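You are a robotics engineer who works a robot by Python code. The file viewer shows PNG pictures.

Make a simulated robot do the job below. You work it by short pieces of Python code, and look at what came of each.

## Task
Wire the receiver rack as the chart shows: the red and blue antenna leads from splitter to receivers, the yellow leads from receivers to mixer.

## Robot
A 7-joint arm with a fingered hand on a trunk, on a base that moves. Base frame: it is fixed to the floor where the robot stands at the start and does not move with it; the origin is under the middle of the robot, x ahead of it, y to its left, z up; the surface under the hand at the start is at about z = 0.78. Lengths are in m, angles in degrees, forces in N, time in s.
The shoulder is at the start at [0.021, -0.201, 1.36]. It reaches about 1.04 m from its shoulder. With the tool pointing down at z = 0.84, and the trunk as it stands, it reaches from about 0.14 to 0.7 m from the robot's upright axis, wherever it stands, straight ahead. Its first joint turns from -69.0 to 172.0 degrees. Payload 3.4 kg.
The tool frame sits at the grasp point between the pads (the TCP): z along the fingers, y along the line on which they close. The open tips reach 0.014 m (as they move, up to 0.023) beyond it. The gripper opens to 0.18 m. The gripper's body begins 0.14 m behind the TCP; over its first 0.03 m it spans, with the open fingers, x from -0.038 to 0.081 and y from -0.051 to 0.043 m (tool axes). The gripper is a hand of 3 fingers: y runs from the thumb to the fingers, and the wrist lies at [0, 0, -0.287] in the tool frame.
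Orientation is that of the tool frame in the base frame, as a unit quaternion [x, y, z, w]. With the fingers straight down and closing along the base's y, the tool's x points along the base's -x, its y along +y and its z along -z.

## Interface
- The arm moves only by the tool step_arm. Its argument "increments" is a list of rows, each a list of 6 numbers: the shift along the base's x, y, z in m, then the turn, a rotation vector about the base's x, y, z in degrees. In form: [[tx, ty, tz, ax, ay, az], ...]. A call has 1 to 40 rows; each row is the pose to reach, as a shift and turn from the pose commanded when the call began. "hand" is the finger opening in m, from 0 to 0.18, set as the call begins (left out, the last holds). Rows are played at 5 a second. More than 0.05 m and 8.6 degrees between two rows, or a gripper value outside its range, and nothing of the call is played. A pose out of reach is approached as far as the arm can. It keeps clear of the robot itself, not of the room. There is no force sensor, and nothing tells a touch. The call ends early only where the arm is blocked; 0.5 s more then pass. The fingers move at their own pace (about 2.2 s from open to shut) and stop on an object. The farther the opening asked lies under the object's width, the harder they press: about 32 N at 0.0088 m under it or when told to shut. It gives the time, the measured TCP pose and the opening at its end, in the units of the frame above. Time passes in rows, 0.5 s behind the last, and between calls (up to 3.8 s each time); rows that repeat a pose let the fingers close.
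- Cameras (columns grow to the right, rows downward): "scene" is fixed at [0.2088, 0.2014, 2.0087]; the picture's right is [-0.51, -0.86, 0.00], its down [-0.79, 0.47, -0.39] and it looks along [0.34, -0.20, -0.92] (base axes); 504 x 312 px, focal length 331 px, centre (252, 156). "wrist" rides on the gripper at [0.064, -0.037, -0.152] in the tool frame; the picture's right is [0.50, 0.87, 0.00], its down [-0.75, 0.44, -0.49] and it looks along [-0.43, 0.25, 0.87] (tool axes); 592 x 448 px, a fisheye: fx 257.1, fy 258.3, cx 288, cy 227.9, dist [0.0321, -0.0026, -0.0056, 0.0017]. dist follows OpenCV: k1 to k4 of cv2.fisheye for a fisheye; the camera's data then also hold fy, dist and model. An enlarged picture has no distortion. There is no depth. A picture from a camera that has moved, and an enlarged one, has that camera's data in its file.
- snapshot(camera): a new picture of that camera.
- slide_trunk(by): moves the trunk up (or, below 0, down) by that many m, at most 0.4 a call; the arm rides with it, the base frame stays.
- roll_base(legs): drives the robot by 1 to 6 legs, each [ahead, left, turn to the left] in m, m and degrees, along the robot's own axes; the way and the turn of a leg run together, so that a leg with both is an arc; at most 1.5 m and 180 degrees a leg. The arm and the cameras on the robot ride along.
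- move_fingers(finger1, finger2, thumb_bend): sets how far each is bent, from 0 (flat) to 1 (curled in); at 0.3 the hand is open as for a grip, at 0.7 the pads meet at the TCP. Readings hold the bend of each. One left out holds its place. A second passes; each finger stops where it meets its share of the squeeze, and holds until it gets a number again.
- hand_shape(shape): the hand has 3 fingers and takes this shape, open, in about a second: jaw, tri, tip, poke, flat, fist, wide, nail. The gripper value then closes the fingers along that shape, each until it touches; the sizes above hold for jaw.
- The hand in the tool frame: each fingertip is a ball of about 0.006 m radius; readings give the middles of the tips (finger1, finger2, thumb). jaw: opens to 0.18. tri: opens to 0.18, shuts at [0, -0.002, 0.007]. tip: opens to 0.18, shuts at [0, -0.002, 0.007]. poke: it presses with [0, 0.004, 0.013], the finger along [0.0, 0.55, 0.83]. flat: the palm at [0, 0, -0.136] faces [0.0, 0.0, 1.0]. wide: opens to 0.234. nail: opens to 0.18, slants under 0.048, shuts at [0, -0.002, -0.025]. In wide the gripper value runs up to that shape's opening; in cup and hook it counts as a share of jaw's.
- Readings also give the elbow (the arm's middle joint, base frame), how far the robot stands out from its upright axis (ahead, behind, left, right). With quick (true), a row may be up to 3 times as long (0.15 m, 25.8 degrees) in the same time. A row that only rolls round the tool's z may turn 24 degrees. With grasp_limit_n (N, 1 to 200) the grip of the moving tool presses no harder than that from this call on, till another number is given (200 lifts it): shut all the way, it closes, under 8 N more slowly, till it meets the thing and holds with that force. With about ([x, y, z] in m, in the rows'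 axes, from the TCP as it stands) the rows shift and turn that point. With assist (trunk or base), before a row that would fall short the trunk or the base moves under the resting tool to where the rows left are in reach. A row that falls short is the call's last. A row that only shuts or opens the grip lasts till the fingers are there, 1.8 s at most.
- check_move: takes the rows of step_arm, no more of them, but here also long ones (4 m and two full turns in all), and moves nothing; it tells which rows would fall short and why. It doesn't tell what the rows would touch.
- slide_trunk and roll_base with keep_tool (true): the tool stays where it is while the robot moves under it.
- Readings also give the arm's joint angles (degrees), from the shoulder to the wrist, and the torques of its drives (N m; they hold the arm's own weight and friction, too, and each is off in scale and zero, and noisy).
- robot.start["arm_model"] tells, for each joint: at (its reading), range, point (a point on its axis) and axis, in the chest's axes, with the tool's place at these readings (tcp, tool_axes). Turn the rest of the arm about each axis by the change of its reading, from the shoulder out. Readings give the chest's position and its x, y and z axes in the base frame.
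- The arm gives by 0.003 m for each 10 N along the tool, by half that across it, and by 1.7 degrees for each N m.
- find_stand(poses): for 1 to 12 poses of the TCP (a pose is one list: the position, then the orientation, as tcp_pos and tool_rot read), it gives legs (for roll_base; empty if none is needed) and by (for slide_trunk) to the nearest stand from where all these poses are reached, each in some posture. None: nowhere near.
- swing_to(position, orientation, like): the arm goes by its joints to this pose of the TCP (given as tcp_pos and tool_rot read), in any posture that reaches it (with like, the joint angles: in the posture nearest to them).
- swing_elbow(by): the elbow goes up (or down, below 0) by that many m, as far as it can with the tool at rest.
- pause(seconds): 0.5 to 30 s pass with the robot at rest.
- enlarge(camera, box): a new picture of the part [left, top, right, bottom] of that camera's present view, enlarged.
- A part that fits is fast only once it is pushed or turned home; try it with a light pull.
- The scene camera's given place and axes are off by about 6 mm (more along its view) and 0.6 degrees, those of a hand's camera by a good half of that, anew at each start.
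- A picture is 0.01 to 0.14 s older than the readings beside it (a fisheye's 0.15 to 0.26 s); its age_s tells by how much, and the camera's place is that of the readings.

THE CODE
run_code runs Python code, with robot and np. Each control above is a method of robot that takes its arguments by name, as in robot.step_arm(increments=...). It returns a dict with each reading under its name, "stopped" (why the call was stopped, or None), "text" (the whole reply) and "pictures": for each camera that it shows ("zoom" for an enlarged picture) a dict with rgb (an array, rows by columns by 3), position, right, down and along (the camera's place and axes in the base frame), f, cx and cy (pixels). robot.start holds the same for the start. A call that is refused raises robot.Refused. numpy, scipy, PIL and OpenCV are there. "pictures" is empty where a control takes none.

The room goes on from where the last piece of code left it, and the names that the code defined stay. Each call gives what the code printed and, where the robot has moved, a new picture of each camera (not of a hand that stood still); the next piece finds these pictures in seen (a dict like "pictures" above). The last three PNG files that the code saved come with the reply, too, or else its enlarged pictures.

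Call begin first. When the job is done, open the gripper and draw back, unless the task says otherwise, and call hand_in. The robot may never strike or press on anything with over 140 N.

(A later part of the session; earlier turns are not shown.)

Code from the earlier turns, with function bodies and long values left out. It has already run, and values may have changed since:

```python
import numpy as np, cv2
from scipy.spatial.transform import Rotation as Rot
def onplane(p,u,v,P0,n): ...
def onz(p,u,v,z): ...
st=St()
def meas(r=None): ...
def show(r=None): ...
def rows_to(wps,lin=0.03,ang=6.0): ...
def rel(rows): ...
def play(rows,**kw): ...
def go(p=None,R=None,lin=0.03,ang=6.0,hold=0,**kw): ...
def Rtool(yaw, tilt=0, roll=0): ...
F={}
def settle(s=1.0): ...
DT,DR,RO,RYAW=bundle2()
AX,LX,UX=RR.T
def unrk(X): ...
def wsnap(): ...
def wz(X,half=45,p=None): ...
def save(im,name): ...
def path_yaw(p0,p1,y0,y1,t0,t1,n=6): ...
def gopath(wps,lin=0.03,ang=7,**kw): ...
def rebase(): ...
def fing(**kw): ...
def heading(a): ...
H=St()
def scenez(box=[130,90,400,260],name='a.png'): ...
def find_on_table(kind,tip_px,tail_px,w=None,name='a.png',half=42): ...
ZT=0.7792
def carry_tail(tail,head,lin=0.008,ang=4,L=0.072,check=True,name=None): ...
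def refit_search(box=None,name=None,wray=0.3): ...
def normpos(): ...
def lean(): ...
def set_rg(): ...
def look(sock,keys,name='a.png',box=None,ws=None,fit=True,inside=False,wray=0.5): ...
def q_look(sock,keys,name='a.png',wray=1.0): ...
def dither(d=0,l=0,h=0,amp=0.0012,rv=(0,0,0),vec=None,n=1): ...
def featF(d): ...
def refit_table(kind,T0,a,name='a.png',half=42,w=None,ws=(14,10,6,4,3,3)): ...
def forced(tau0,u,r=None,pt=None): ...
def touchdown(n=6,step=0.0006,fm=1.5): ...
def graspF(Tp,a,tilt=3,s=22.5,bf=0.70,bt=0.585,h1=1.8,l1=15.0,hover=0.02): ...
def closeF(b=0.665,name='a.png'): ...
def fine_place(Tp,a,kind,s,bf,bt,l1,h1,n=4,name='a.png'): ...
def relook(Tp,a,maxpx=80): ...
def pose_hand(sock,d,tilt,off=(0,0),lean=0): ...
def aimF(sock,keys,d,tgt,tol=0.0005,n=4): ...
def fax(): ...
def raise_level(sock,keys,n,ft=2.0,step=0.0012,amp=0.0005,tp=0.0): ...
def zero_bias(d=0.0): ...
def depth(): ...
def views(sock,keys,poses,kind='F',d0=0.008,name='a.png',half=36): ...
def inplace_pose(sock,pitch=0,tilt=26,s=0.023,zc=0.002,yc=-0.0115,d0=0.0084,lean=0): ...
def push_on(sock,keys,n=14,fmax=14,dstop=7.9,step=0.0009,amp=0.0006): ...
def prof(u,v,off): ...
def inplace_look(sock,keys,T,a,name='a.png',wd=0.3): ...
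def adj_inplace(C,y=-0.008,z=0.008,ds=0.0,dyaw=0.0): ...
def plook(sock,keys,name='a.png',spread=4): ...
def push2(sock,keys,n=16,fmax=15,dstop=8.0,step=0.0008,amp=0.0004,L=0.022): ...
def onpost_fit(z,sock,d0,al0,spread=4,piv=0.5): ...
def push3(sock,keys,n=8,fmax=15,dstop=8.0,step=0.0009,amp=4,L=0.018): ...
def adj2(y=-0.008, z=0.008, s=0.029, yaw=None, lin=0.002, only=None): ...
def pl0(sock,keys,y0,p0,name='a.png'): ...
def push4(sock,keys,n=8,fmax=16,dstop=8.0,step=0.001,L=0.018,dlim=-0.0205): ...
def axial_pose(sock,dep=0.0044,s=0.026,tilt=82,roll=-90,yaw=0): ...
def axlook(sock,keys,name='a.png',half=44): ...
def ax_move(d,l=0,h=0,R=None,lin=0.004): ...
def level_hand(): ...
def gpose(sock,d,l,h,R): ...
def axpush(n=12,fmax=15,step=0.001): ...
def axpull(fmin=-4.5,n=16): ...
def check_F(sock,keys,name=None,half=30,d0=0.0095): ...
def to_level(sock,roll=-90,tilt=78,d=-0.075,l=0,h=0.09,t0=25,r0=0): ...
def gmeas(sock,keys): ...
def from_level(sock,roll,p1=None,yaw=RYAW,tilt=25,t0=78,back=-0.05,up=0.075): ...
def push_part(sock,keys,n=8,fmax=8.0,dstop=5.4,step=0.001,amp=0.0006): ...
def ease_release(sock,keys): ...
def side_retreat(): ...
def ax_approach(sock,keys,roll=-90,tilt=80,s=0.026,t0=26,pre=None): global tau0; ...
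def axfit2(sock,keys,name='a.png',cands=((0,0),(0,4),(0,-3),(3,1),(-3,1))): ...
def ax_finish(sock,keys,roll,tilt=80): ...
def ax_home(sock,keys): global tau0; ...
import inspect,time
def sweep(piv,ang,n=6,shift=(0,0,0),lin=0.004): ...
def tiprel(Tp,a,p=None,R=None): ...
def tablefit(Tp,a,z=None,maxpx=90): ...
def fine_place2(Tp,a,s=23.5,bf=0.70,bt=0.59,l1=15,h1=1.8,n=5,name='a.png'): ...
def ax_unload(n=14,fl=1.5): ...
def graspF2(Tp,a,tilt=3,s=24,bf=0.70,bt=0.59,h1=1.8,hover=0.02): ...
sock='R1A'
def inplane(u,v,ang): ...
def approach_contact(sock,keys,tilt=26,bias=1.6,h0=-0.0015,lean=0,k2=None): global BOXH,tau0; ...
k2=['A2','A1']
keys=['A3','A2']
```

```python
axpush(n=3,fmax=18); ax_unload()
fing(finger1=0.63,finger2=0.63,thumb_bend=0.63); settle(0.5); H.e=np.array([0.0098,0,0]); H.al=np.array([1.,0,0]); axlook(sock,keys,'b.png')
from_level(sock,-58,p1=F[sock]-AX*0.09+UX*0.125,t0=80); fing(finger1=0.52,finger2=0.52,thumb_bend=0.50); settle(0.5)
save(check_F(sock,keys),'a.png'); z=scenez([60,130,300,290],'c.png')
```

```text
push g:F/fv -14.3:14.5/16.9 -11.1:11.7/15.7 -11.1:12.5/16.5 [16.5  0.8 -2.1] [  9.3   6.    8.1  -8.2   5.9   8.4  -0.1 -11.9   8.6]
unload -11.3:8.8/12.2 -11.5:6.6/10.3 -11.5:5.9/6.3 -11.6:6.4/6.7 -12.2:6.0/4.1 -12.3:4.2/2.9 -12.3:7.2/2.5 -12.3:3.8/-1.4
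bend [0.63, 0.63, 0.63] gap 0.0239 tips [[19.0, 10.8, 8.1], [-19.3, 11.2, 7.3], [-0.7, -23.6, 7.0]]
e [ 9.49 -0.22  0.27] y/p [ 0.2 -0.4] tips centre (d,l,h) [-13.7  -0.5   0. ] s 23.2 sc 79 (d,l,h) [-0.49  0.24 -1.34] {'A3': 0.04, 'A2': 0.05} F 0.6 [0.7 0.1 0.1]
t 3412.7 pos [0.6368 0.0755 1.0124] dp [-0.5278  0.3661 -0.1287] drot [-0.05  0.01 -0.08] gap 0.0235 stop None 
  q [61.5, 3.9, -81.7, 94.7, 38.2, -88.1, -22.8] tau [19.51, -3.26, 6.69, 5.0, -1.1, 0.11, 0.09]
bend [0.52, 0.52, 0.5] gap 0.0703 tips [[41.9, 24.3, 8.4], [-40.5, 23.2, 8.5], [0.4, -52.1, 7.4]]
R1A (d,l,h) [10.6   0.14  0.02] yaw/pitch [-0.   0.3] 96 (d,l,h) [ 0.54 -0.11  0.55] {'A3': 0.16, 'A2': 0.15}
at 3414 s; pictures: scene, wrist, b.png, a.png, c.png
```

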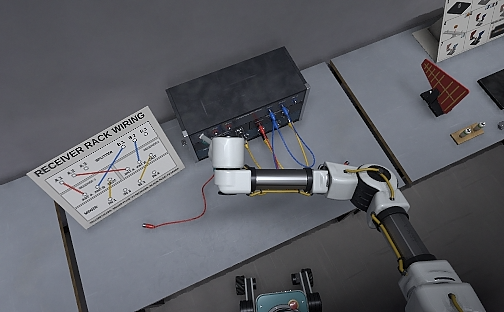

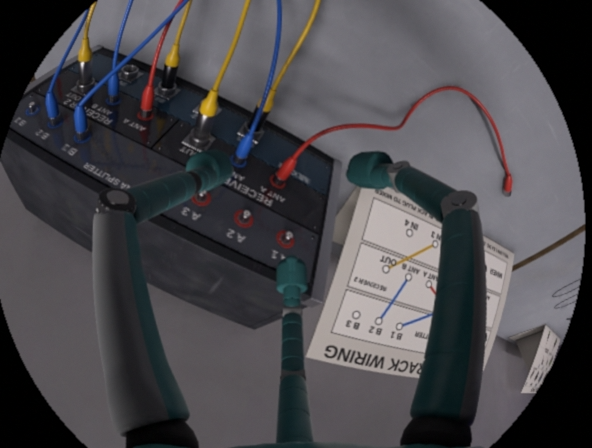

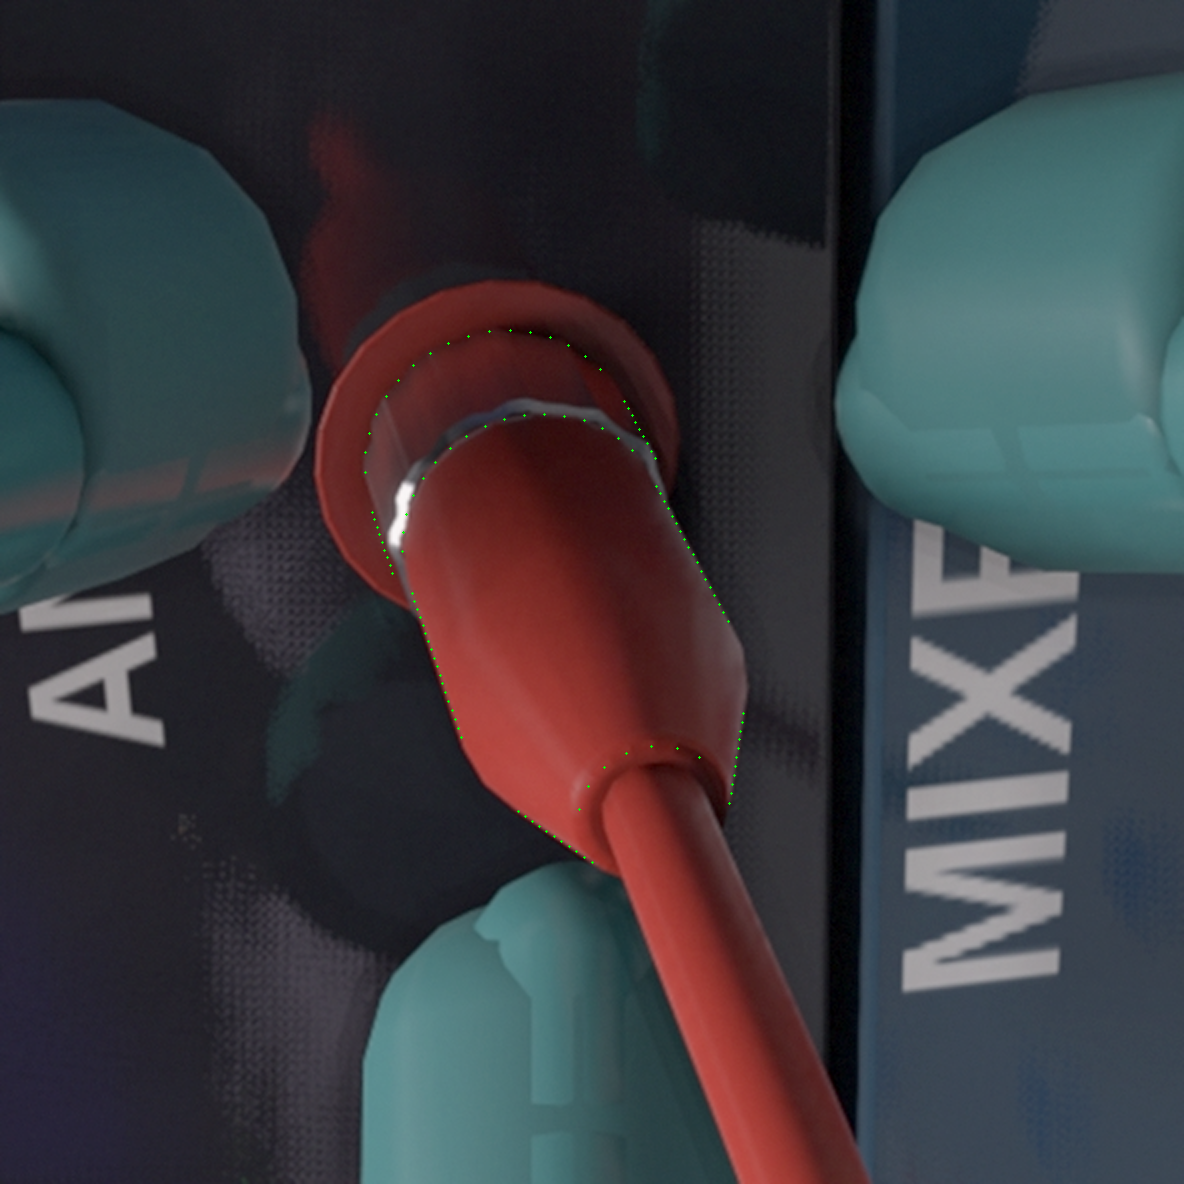

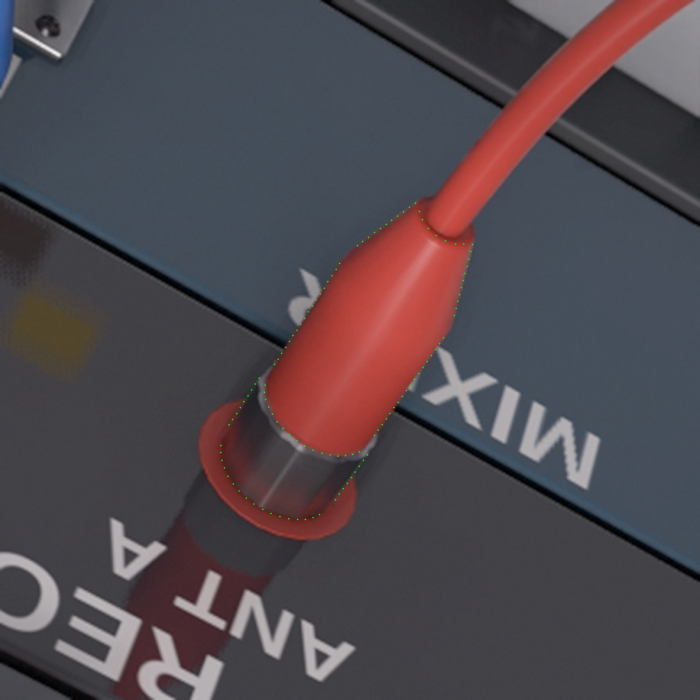

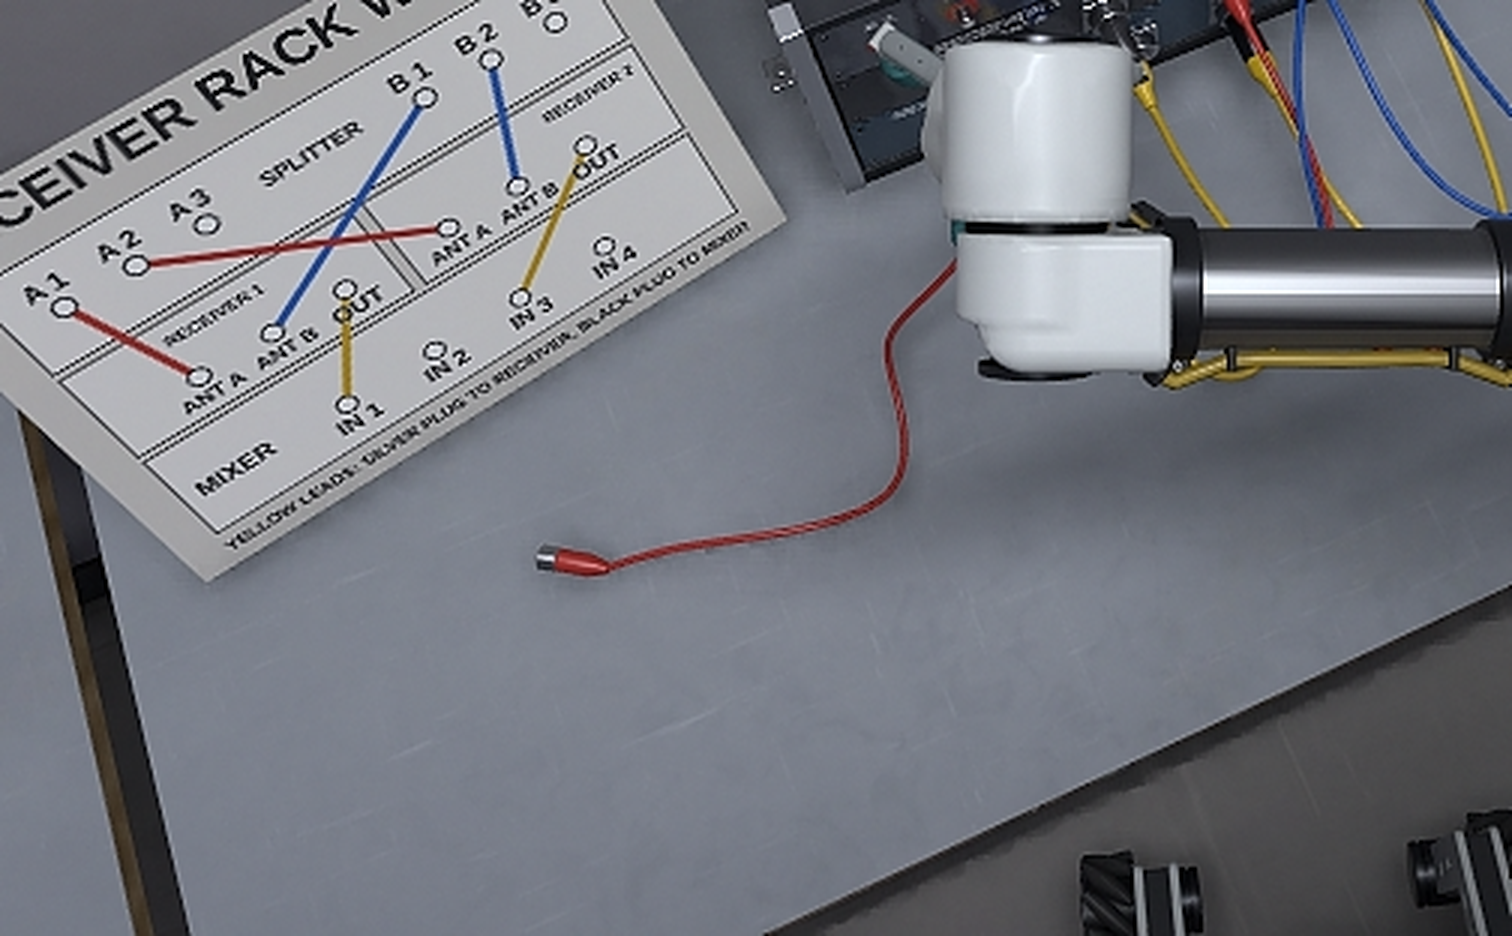

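```python
k=z['rgb'].shape[1]/1512
A=onz(z,538*k,557*k,ZT+0.007); B=onz(z,608*k,569*k,ZT+0.007); print(A.round(3),B.round(3),heading(A-B))
print('chart foot',onz(z,208*k,581*k,ZT).round(3),onz(z,787*k,218*k,ZT).round(3))
C=(A+B)/2+np.array([0,0.007,0]); hd=heading(A-B)
wps=path_yaw(st.p,[0.55,0.25,1.0],RYAW,25,25,8,n=4)+path_yaw([0.55,0.25,1.0],[C[0],C[1],0.90],25,hd,8,3,n=4)+[(np.array([C[0],C[1],0.795]),Rtool(hd,3))]
c=robot.check_move(increments=rel(rows_to(wps,0.1,20))); print(c['text'])
w=wsnap(); zz=wz(F['A1']+LX*0.03+UX*0.01,60,w); save(cv2.resize(zz['rgb'],None,fx=1.5,fy=1.5),'a.png')
```

```text
[0.624 0.423 0.786] [0.594 0.388 0.786] 49.58109152211047
chart foot [0.719 0.609 0.779] [0.752 0.186 0.779]
would fall short: row 6, 7, 8, 9, 10 (row 6: joint 2 at its end (1 is at the shoulder); short by 0.032 m and 4.0 degrees; no clear posture reaches the last pose from here; it does with the base 0.141 m ahead and 0.141 to the left; with assist the robot looks for a place from which the rows are in reach)
fingertips at the last pose, as now bent (base frame): [[0.564, 0.398, 0.785], [0.618, 0.46, 0.789], [0.649, 0.38, 0.787]]
at 3414 s; pictures: scene, wrist, a.png
```

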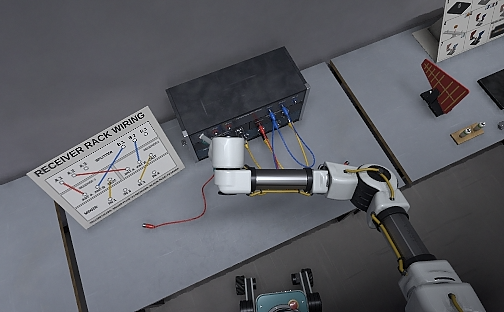

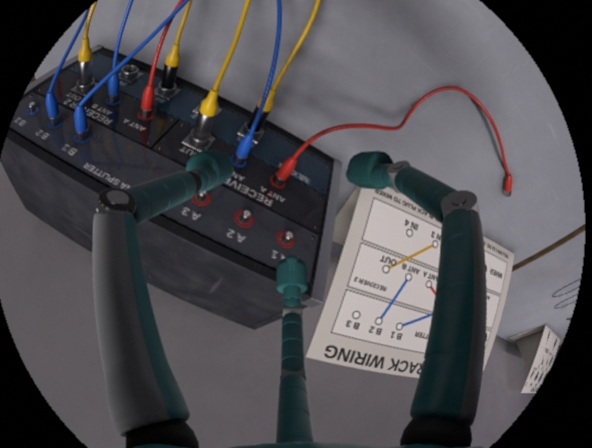

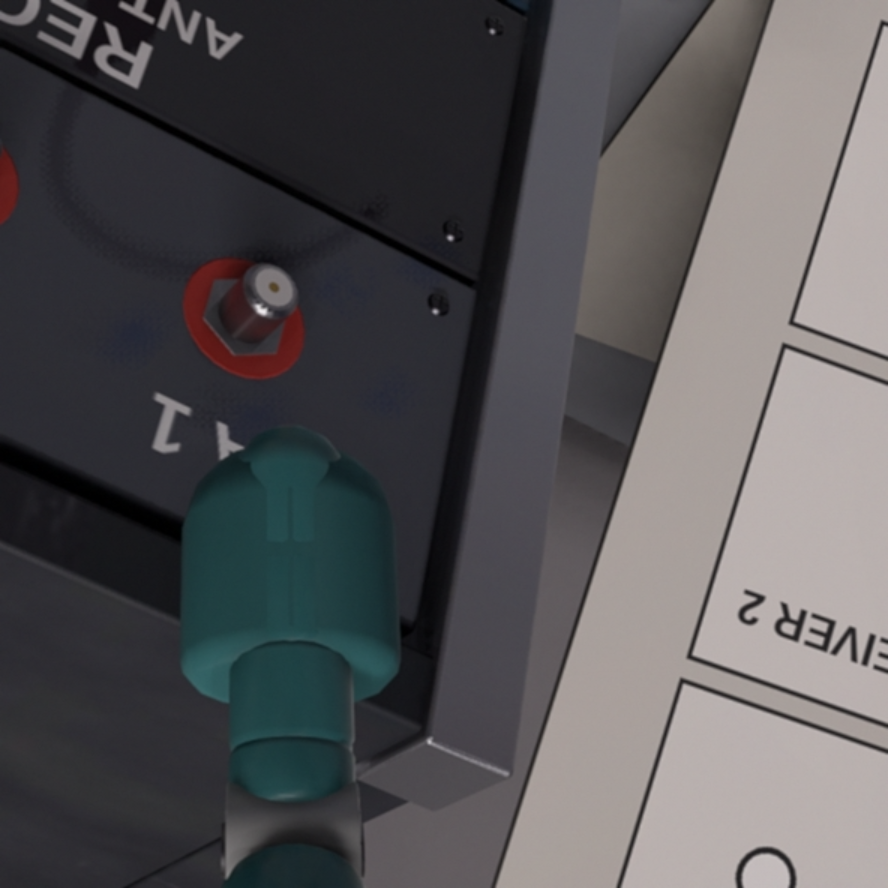

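```python
bx,by,bh=st.r['robot x, y, heading']
def asif(p,R,nb):
    # pose that is, for the present base, what (p,R) would be for base nb
    d=Rot.from_euler('z',bh-nb[2],degrees=True); return np.array([bx,by,0])+d.apply(np.array(p)-np.array([nb[0],nb[1],0])),d*R
for nb in [(bx,by,0),(bx+0.04,by+0.04,0),(bx+0.06,by+0.08,-5),(bx+0.08,by+0.12,-10),(bx+0.08,by+0.16,-24.6),(bx+0.1,by+0.2,-24.6),(bx+0.06,by+0.1,5)]:
    tg=[asif([C[0],C[1],zz_],Rtool(hd,3),nb) for zz_ in (1.0,0.9,0.79)]
    c=robot.check_move(increments=rel(rows_to([(np.array([0.55,0.1,1.02]),Rtool(10,10))]+tg,0.1,20))); print(np.round(nb,3),c['text'].split('\n')[0][:170])
# frame corner by triangulation
def ray(pic,u,v):
    X=onz(pic,u,v,0.0); c=np.array(pic['position']); d=X-c; return c,d/np.linalg.norm(d)
def tri(rs):
    A_=sum(np.eye(3)-np.outer(d,d) for c,d in rs); b=sum((np.eye(3)-np.outer(d,d))@c for c,d in rs); X=np.linalg.solve(A_,b); return X,[round(np.linalg.norm(np.cross(X-c,d))*1000,1) for c,d in rs]
for (u1,v1),(u2,v2) in [((430,740),(804,33)),((510,773),(780,43))]:
    X,res=tri([ray(zz,u1/1.5,v1/1.5),ray(z,u2*k,v2*k)]); print((unrk(X)-unrk(F['A1']))*1000,res)
for d_ in (0.012,0.006,0.0): print(d_,[((unrk(onplane(zz,u/1.5,v/1.5,F['A1']+AX*d_,AX))-unrk(F['A1']))*1000).round(1) for u,v in [(430,740),(510,773),(415,630),(475,285),(497,290)]])
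```

```text
[0.02  0.155 0.   ] would fall short: row 6, 7 (row 6: joint 2 at its end (1 is at the shoulder); short by 0.044 m and 0.0 degrees; the last pose is in reach with the trunk moved by -0.1 m; 
[0.06  0.195 0.   ] every row is in reach
[ 0.08   0.235 -5.   ] every row is in reach
[  0.1     0.275 -10.   ] every row is in reach
[  0.1     0.315 -24.6  ] every row is in reach
[  0.12    0.355 -24.6  ] every row is in reach
[0.08  0.255 5.   ] every row is in reach
Traceback (most recent call last):
  File "code3", line 23, in onz
    def onz(p,u,v,z): return onplane(p,u,v,[0,0,z],[0,0,1])
                             ~~~~~~~^^^^^^^^^^^^^^^^^^^^^^^
  File "code3", line 22, in onplane
    o,d=ray(p,u,v); n=np.array(n,float); return o+d*((np.array(P0)-o)@n)/(d@n)
        ~~~^^^^^^^
  File "code386", line 10, in ray
    X=onz(pic,u,v,0.0); c=np.array(pic['position']); d=X-c; return c,d/np.linalg.norm(d)
  File "code3", line 23, in onz
    def onz(p,u,v,z): return onplane(p,u,v,[0,0,z],[0,0,1])
                             ~~~~~~~^^^^^^^^^^^^^^^^^^^^^^^
RecursionError: maximum recursion depth exceeded
at 3414 s; pictures: scene, wrist
```

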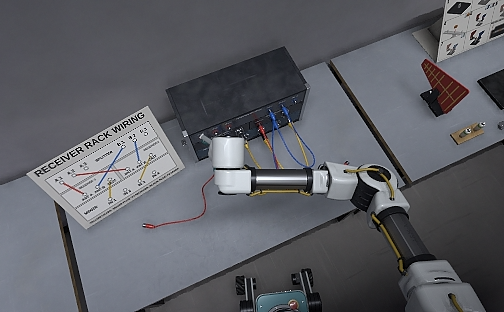

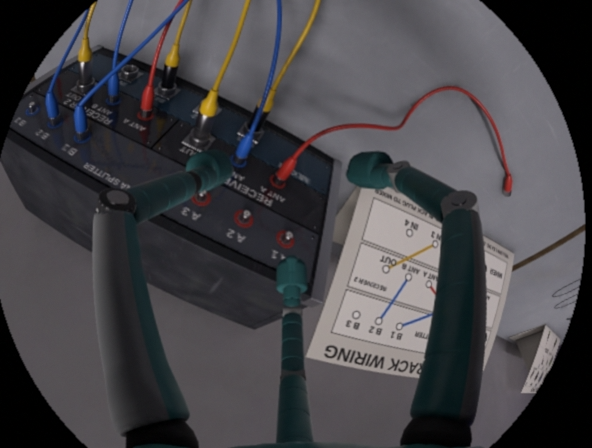

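```python
import linecache,re,ast
def lastdef(name,upto=385):
    out=[]
    for i in range(1,upto+1):
        L=linecache.getlines('code%d'%i)
        if not L: continue
        src=''.join(L)
        try: tr=ast.parse(src)
        except Exception: continue
        for n_ in tr.body:
            if isinstance(n_,ast.FunctionDef) and n_.name==name: out.append((i,ast.get_source_segment(src,n_)))
    return out
for nm in ['ray','tri','asif','sweep','tiprel','tablefit']:
    o=lastdef(nm); print(nm,[i for i,s in o]); 
    if nm in('ray','tri','asif') and o: print(o[-1][1])
```

```text
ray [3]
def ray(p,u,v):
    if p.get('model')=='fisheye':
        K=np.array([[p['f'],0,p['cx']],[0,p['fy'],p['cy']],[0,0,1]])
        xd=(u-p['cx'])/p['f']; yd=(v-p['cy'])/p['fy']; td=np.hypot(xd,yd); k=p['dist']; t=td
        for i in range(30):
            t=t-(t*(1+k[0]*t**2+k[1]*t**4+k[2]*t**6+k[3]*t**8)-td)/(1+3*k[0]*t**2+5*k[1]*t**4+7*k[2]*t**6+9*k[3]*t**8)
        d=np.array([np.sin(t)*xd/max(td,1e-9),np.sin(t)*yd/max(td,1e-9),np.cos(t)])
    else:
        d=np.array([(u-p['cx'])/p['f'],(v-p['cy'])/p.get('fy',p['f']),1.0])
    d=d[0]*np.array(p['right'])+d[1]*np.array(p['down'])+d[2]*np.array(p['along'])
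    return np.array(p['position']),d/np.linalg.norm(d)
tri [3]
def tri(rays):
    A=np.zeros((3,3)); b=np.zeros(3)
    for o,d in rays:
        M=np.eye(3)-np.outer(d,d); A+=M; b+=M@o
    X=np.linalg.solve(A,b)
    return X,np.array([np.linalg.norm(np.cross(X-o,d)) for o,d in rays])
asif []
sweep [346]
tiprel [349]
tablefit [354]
at 3414 s; pictures: none, as the robot has not moved
```

```python
for nm in ['ray','tri']: exec(lastdef(nm)[-1][1],globals())
for (u1,v1),(u2,v2) in [((430,740),(804,33)),((510,773),(780,43))]:
    X,res=tri([ray(zz,u1/1.5,v1/1.5),ray(z,u2*k,v2*k)]); print((unrk(X)-unrk(F['A1']))*1000,res*1000)
for d_ in (0.012,0.006,0.0): print(d_,[((unrk(onplane(zz,u/1.5,v/1.5,F['A1']+AX*d_,AX))-unrk(F['A1']))*1000).round(1) for u,v in [(430,740),(510,773),(415,630),(475,285),(497,290),(273,287)]])
# check other names I may have shadowed in the last cells
for nm in ['A','B','C','hd','k','bx','by','bh','wps','zz','piv','rl','dl','a0','l','pn','tl','out','e','pts','sc','im','t','cc','X','res']:
    if lastdef(nm,345): print('shadowed function',nm)
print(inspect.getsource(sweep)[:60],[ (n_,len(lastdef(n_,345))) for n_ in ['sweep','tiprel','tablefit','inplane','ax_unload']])
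```

```text
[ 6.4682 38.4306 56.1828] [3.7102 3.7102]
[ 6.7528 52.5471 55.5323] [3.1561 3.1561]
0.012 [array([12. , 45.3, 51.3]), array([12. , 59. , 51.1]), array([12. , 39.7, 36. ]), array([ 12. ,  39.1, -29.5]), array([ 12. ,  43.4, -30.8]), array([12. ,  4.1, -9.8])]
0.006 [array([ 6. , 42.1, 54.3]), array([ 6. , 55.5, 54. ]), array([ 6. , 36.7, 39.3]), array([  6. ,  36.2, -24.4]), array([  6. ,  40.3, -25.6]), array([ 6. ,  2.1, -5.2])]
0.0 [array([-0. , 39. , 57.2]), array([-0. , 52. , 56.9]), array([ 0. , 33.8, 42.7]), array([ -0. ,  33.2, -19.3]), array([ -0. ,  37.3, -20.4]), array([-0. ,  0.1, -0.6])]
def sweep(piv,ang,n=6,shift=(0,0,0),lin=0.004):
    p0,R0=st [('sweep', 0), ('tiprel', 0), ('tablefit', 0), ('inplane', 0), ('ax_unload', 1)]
at 3414 s; pictures: none, as the robot has not moved
```

```python
BASE0=(0.0195,0.1547,-24.6)
def base_to(nb,keep=False):
    x,y,h=st.r['robot x, y, heading']; dth=np.radians(nb[2]-h)
    d=Rot.from_euler('z',-h,degrees=True).apply([nb[0]-x,nb[1]-y,0])[:2]
    if abs(dth)>1e-3:   # way and turn run together (an arc)
        M=np.array([[np.sin(dth),np.cos(dth)-1],[1-np.cos(dth),np.sin(dth)]])/dth; d=np.linalg.solve(M,d)
    r=robot.roll_base(legs=[[float(d[0]),float(d[1]),float(nb[2]-h)]],**({'keep_tool':True} if keep else {})); st.r=r
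    print(r['stopped'],r['robot x, y, heading'],r['tcp_pos']); return r
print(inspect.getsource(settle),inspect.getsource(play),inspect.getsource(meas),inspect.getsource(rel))
r=gopath(path_yaw(st.p,[0.48,0.08,1.03],RYAW,RYAW,25,8,n=3),lin=0.025,ang=6); settle(0.8); rebase(); show()
```

```text
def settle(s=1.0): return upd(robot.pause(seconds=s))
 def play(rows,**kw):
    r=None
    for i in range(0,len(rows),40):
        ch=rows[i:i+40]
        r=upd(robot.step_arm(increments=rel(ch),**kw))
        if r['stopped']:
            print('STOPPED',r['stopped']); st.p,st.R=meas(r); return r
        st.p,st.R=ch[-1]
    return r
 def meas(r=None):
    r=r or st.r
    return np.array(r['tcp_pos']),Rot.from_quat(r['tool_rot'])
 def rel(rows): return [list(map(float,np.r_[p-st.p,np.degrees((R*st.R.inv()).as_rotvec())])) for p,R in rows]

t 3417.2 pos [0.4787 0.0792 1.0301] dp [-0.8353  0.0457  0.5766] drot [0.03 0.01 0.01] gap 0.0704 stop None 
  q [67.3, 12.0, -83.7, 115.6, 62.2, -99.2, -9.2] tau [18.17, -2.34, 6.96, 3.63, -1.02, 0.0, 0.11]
at 3417 s; pictures: scene, wrist
```

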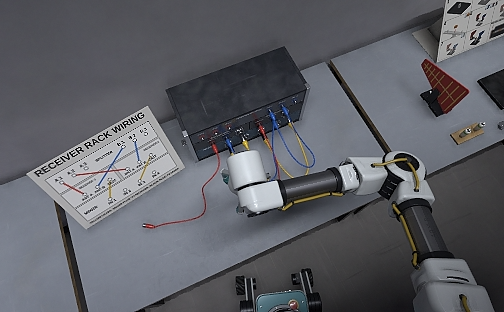

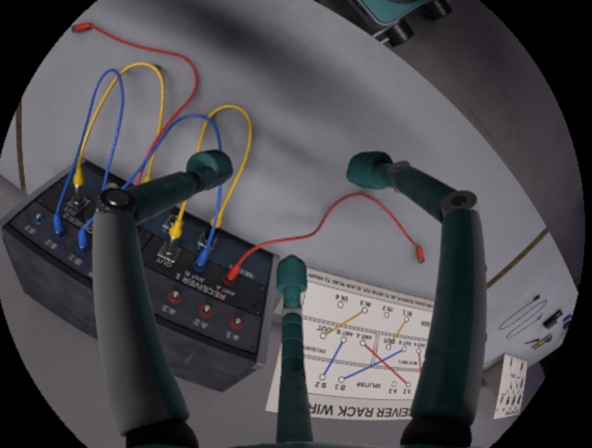

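```python
r=base_to((0.075,0.24,-7)); settle(1); rebase()
go(st.p+np.array([0,0,-0.004]),lin=0.004); settle(1); rebase(); show()
y0=heading(st.R.apply([-1,0,0]))
wps=path_yaw(st.p,[C[0],C[1],0.89],y0,hd,8,3,n=5)+[(np.array([C[0],C[1],0.79]),Rtool(hd,3))]
c=robot.check_move(increments=rel(rows_to(wps,0.1,20))); print(c['text'])
if 'every row' in c['text']:
    gopath(wps[:-1],lin=0.02,ang=6); settle(1); rebase(); show()
    w=wsnap(); z=wz(np.array([C[0],C[1],ZT+0.007]),70,w); save(z['rgb'],'a.png')
```

```text
None [0.0778, 0.2368, -7.7] [0.5357, 0.2884, 1.0301]
t 3422.2 pos [0.5351 0.2865 1.0268] dp [-0.8436 -0.002  -0.0068] drot [-0.08  0.05 -0.01] gap 0.0704 stop None 
  q [67.2, 12.0, -84.0, 115.3, 62.0, -99.2, -9.4] tau [19.07, -2.78, 6.92, 4.02, -0.86, -0.04, 0.14]
every row is in reach
fingertips at the last pose, as now bent (base frame): [[0.565, 0.406, 0.779], [0.619, 0.467, 0.783], [0.65, 0.388, 0.782]]
t 3425.8 pos [0.6091 0.4222 0.891 ] dp [0.5139 1.0709 0.2296] drot [0.02 0.02 0.  ] gap 0.0704 stop None 
  q [65.1, -11.1, -94.8, 70.2, 64.9, -79.5, -62.9] tau [19.6, -4.66, 6.53, 3.32, -0.95, -0.02, 0.04]
at 3426 s; pictures: scene, wrist, a.png
```

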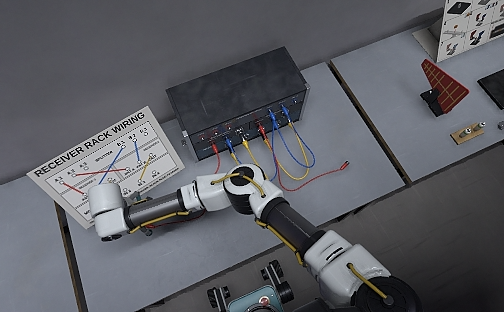

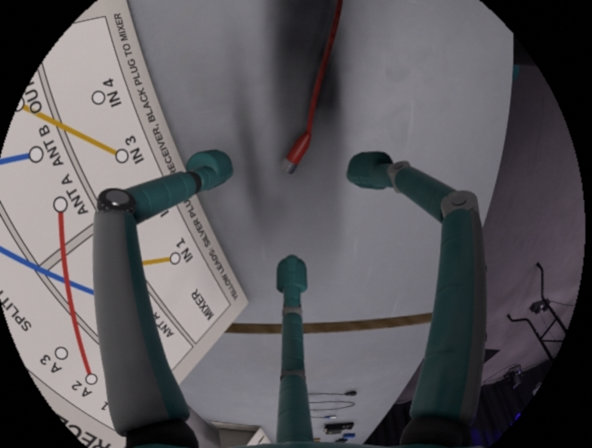

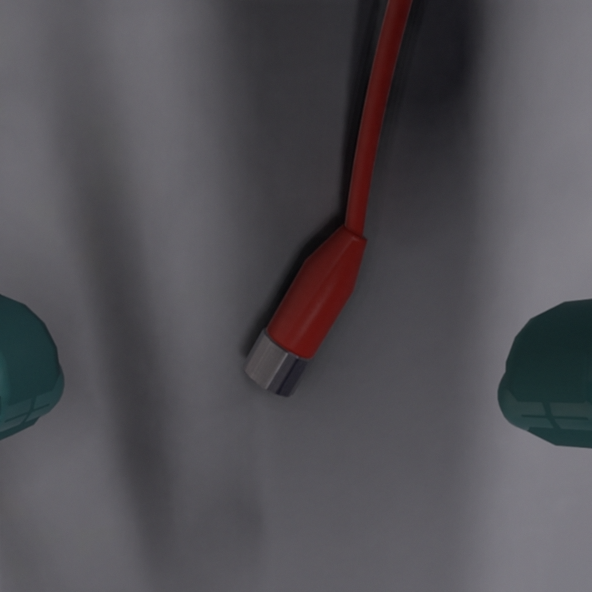

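```python
H.col='r'; H.rg=None; H.kind='F'; BOXH=[236,146,336,246]
Tp,a=find_on_table('F',(287,170),(309,133),w,None,half=36); print(Tp,heading(a))
fing(finger1=0.70,finger2=0.70,thumb_bend=0.59)
Tp,a=graspF2(Tp,a)
print(Tp, heading(a))
```

```text
fit tip [0.6183 0.4254 0.7862] head 49.6 pitch -0.1 n 111 med 0.24 sd [0.07 0.1  0.3  0.06 0.29]
[0.6183 0.4254 0.7862] 49.56117811191024
bend [0.7, 0.7, 0.59] gap 0.0208 tips [[5.9, 2.7, 6.7], [-6.8, 4.5, 7.4], [0.7, -32.6, 8.4]]
  tips (s,l,h) [[29.8, 15.9, 21.5], [18.5, 16.0, 22.1], [24.1, -19.1, 21.9]] head 49.4 dyaw -0.2 z 0.7859 sc 95
  tips (s,l,h) [[29.4, 13.1, 6.1], [18.2, 13.1, 6.6], [23.8, -21.9, 6.5]] head 49.5 dyaw -0.1 z 0.7858 sc 84
  tips (s,l,h) [[30.8, 15.3, 2.0], [19.6, 15.3, 2.5], [25.1, -19.7, 2.4]] head 49.5 dyaw -0.1 z 0.7856 sc 96
[7.2681 8.3838 7.4354]
[0.6185 0.4254 0.7856] 49.46584137255714
at 3435 s; pictures: scene, wrist, b.png
```

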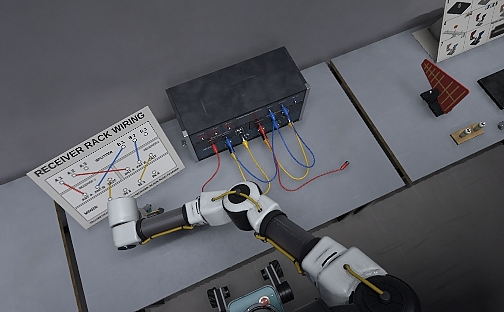

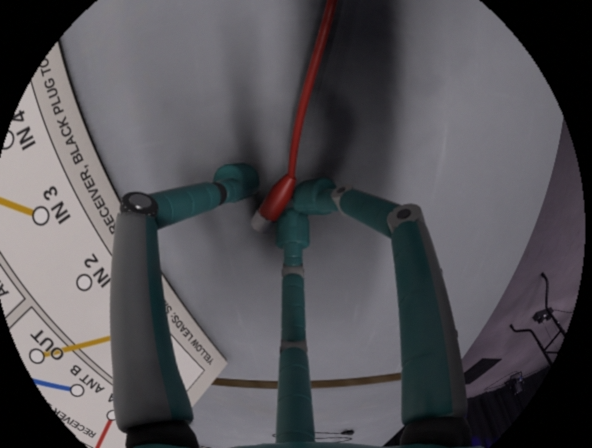

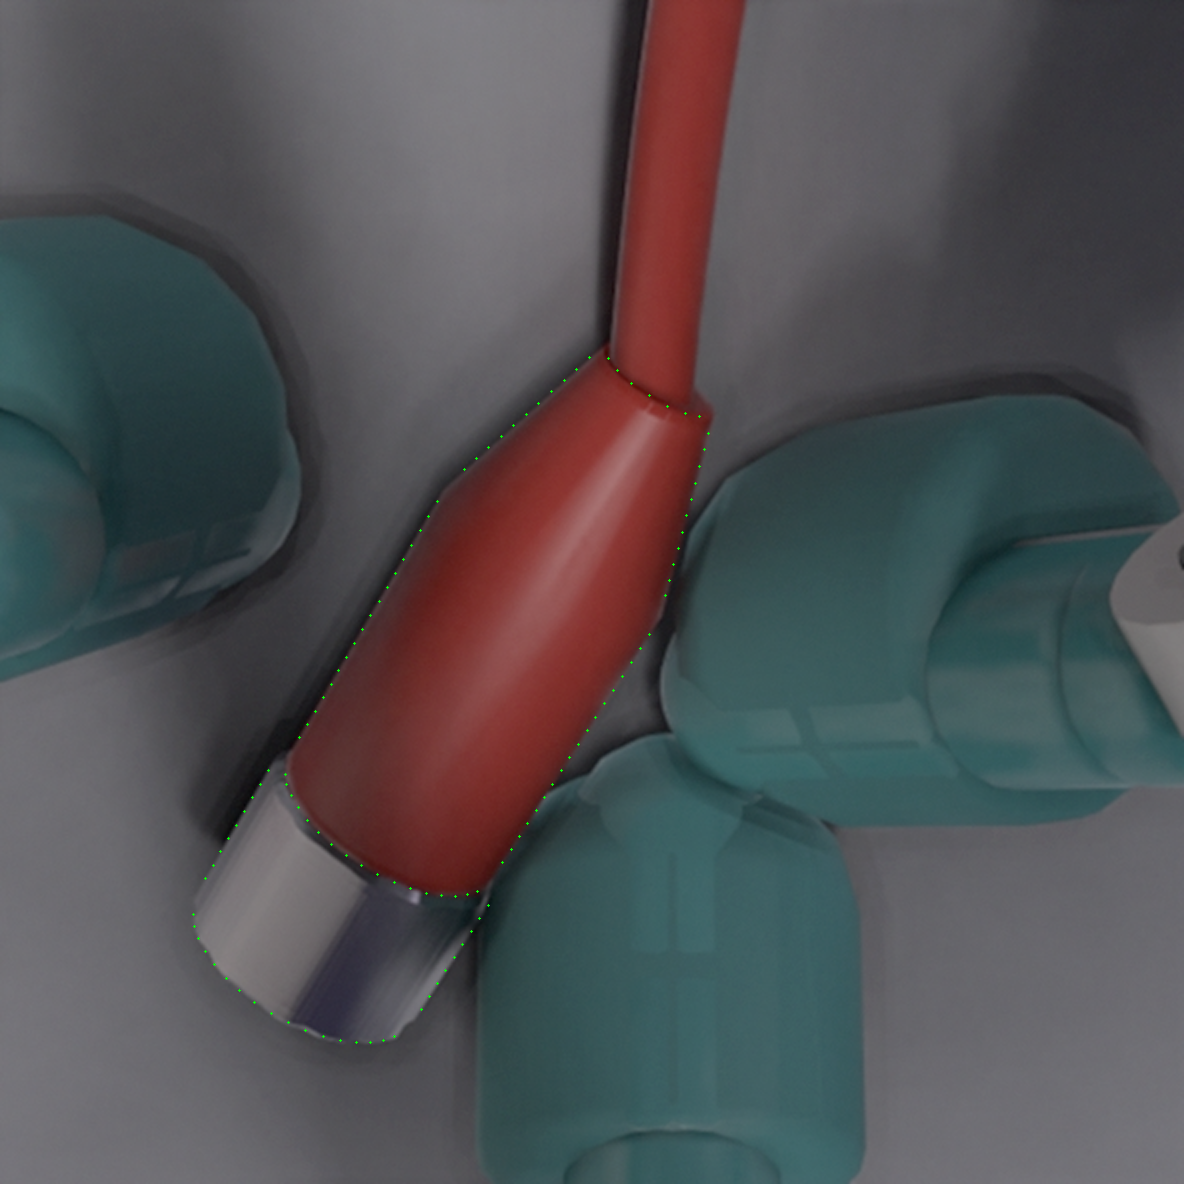

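```python
closeF(0.65)
ok=carry_tail([0.60,0.32,ZT+0.11],35,L=0.044,lin=0.008)
if ok: ok=carry_tail([0.59,0.22,ZT+0.19],10,L=0.044,lin=0.008)
scenez([100,110,330,270],'c.png'); print(ok)
```

```text
bend [0.7, 0.7, 0.61] gap 0.0155 tips [[4.7, 2.5, 7.3], [-6.6, 2.9, 7.6], [0.0, -27.5, 8.4]]
bend [0.7, 0.7, 0.64] gap 0.0083 tips [[6.2, 4.1, 6.7], [-5.7, 4.1, 7.6], [0.1, -17.8, 7.7]]
[0.7, 0.7, 0.64] [[0.0062, 0.0041, 0.0067], [-0.0057, 0.0041, 0.0076], [-0.0002, -0.0189, 0.0071]]
  score 56 in tool: tip [-25.1  -7.5  10.3] axis [-0.999  0.018  0.04 ] moved [-0.1  4.5 -0.5] turned 1.4
  height 14.1 head 50.6 pitch 0.2 z at grip 9.2
  score 57 in tool: tip [-25.5  -7.4  10.9] axis [-0.999  0.014  0.03 ] moved [-0.4  0.1  0.6] turned 0.6
  bend [0.7, 0.7, 0.64] 0.0083 q [ 65.   2. -93.  84.  63. -82. -47.]
  score 57 in tool: tip [-25.5  -7.4  11. ] axis [-0.999  0.016  0.03 ] moved [0.  0.  0.1] turned 0.1
  bend [0.7, 0.7, 0.64] 0.0083 q [ 67.  16. -84. 101.  66. -93. -24.]
True
at 3448 s; pictures: scene, wrist, a.png, c.png
```

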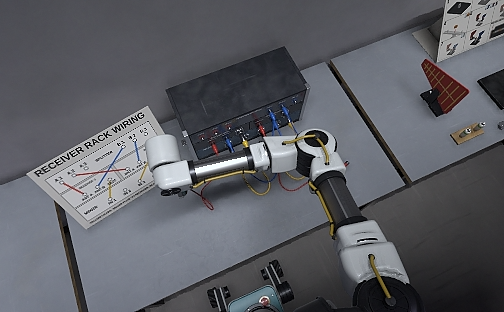

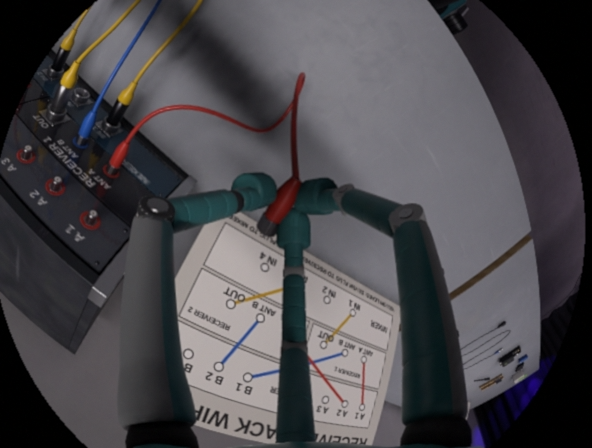

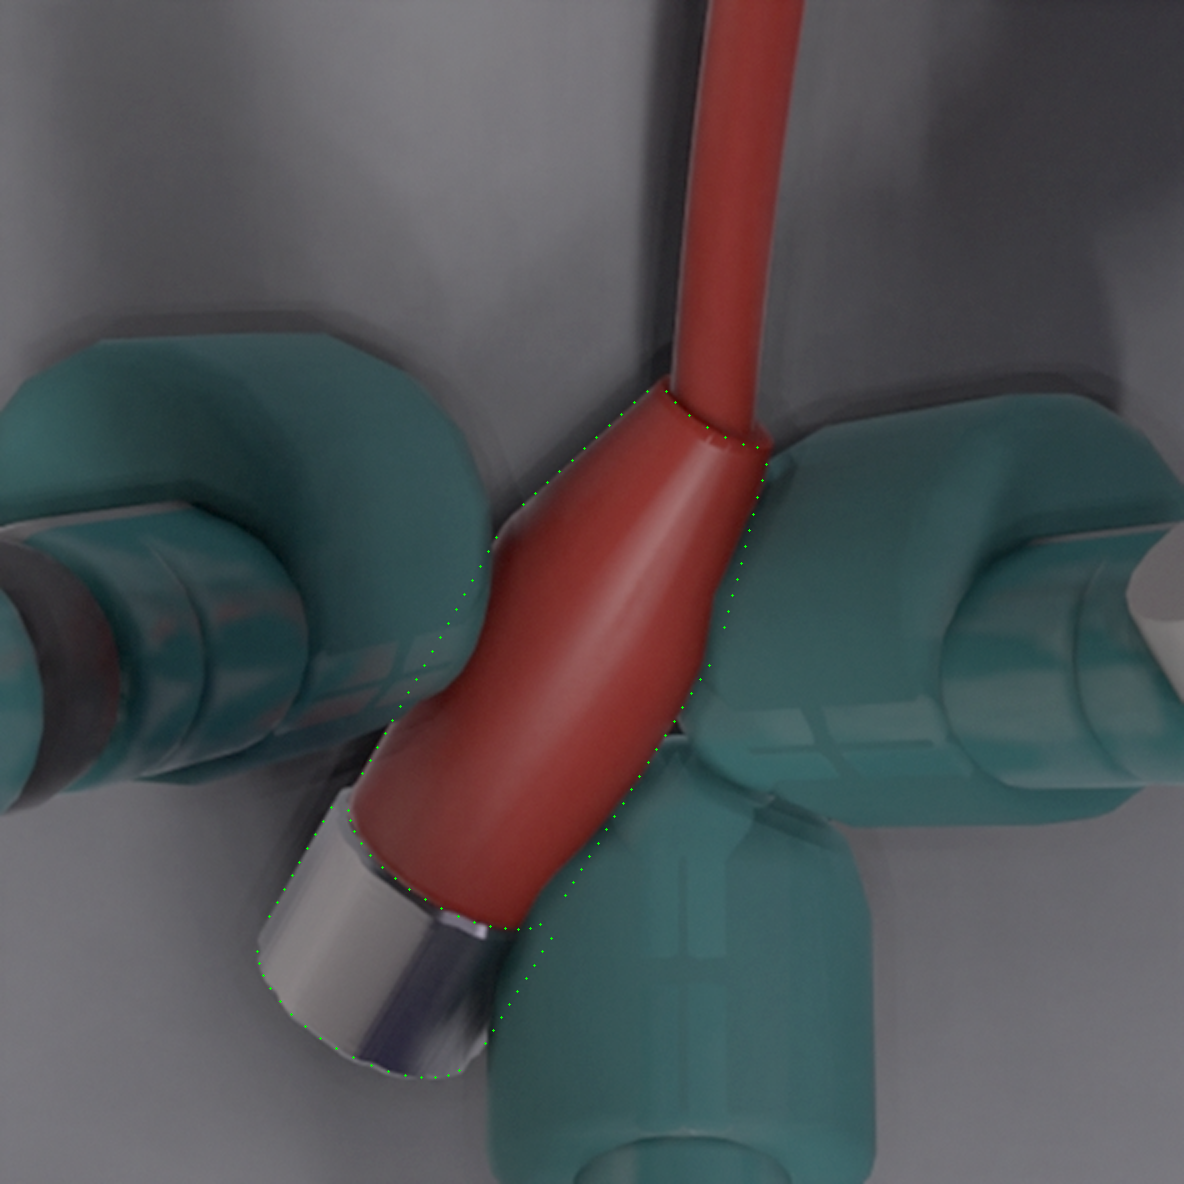

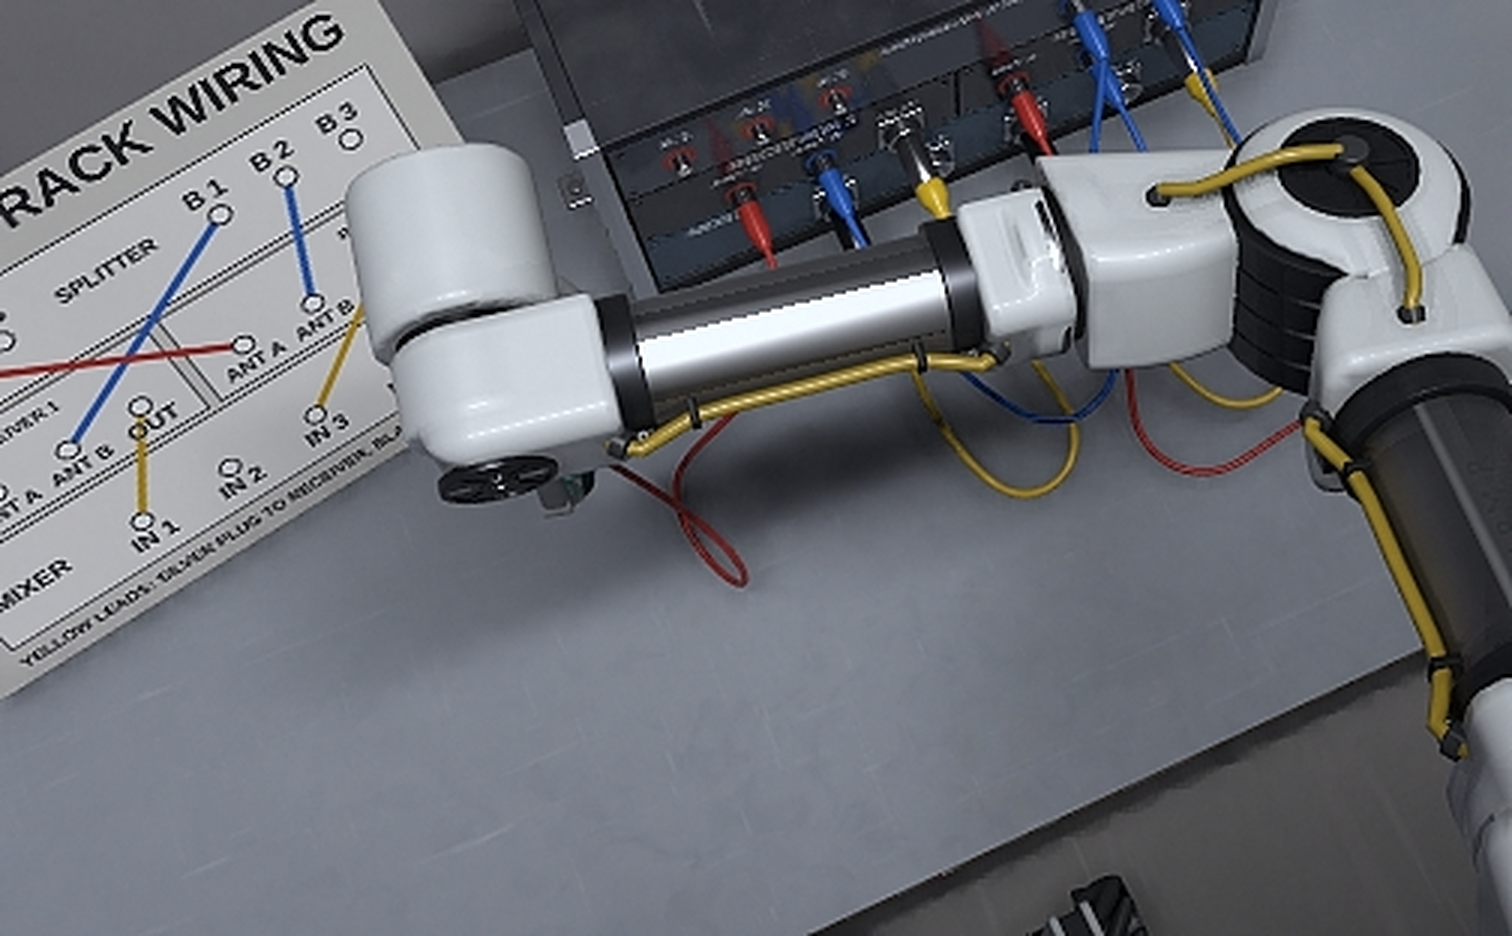

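```python
ok=carry_tail([0.565,0.13,ZT+0.205],-5,L=0.044,lin=0.008,check=False); settle(0.5); print(st.p)
r=base_to((0.02,0.17,-24.6),keep=True); settle(1); rebase()
go(st.p+np.array([0,0,0.003]),lin=0.003); settle(1); rebase(); show(); refit_search(name='a.png')
scenez([100,110,330,270],'c.png')
```

```text
[0.5838 0.1362 0.9947]
None [0.0166, 0.1679, -24.8] [0.5843, 0.134, 0.995]
t 3458.1 pos [0.5855 0.135  0.9973] dp [0.9239 0.5598 0.3353] drot [ 0.01 -0.01  0.03] gap 0.0083 stop None 
  q [70.5, -4.3, -85.2, 81.7, 66.9, -92.0, -24.5] tau [20.46, -3.25, 7.3, 3.16, -0.96, 0.02, 0.1]
  score 62 in tool: tip [-25.4  -7.4  10.3] axis [-1.     0.014  0.01 ] moved [ 0.1 -0.1 -0.6] turned 1.2
at 3458 s; pictures: scene, wrist, a.png, c.png
```

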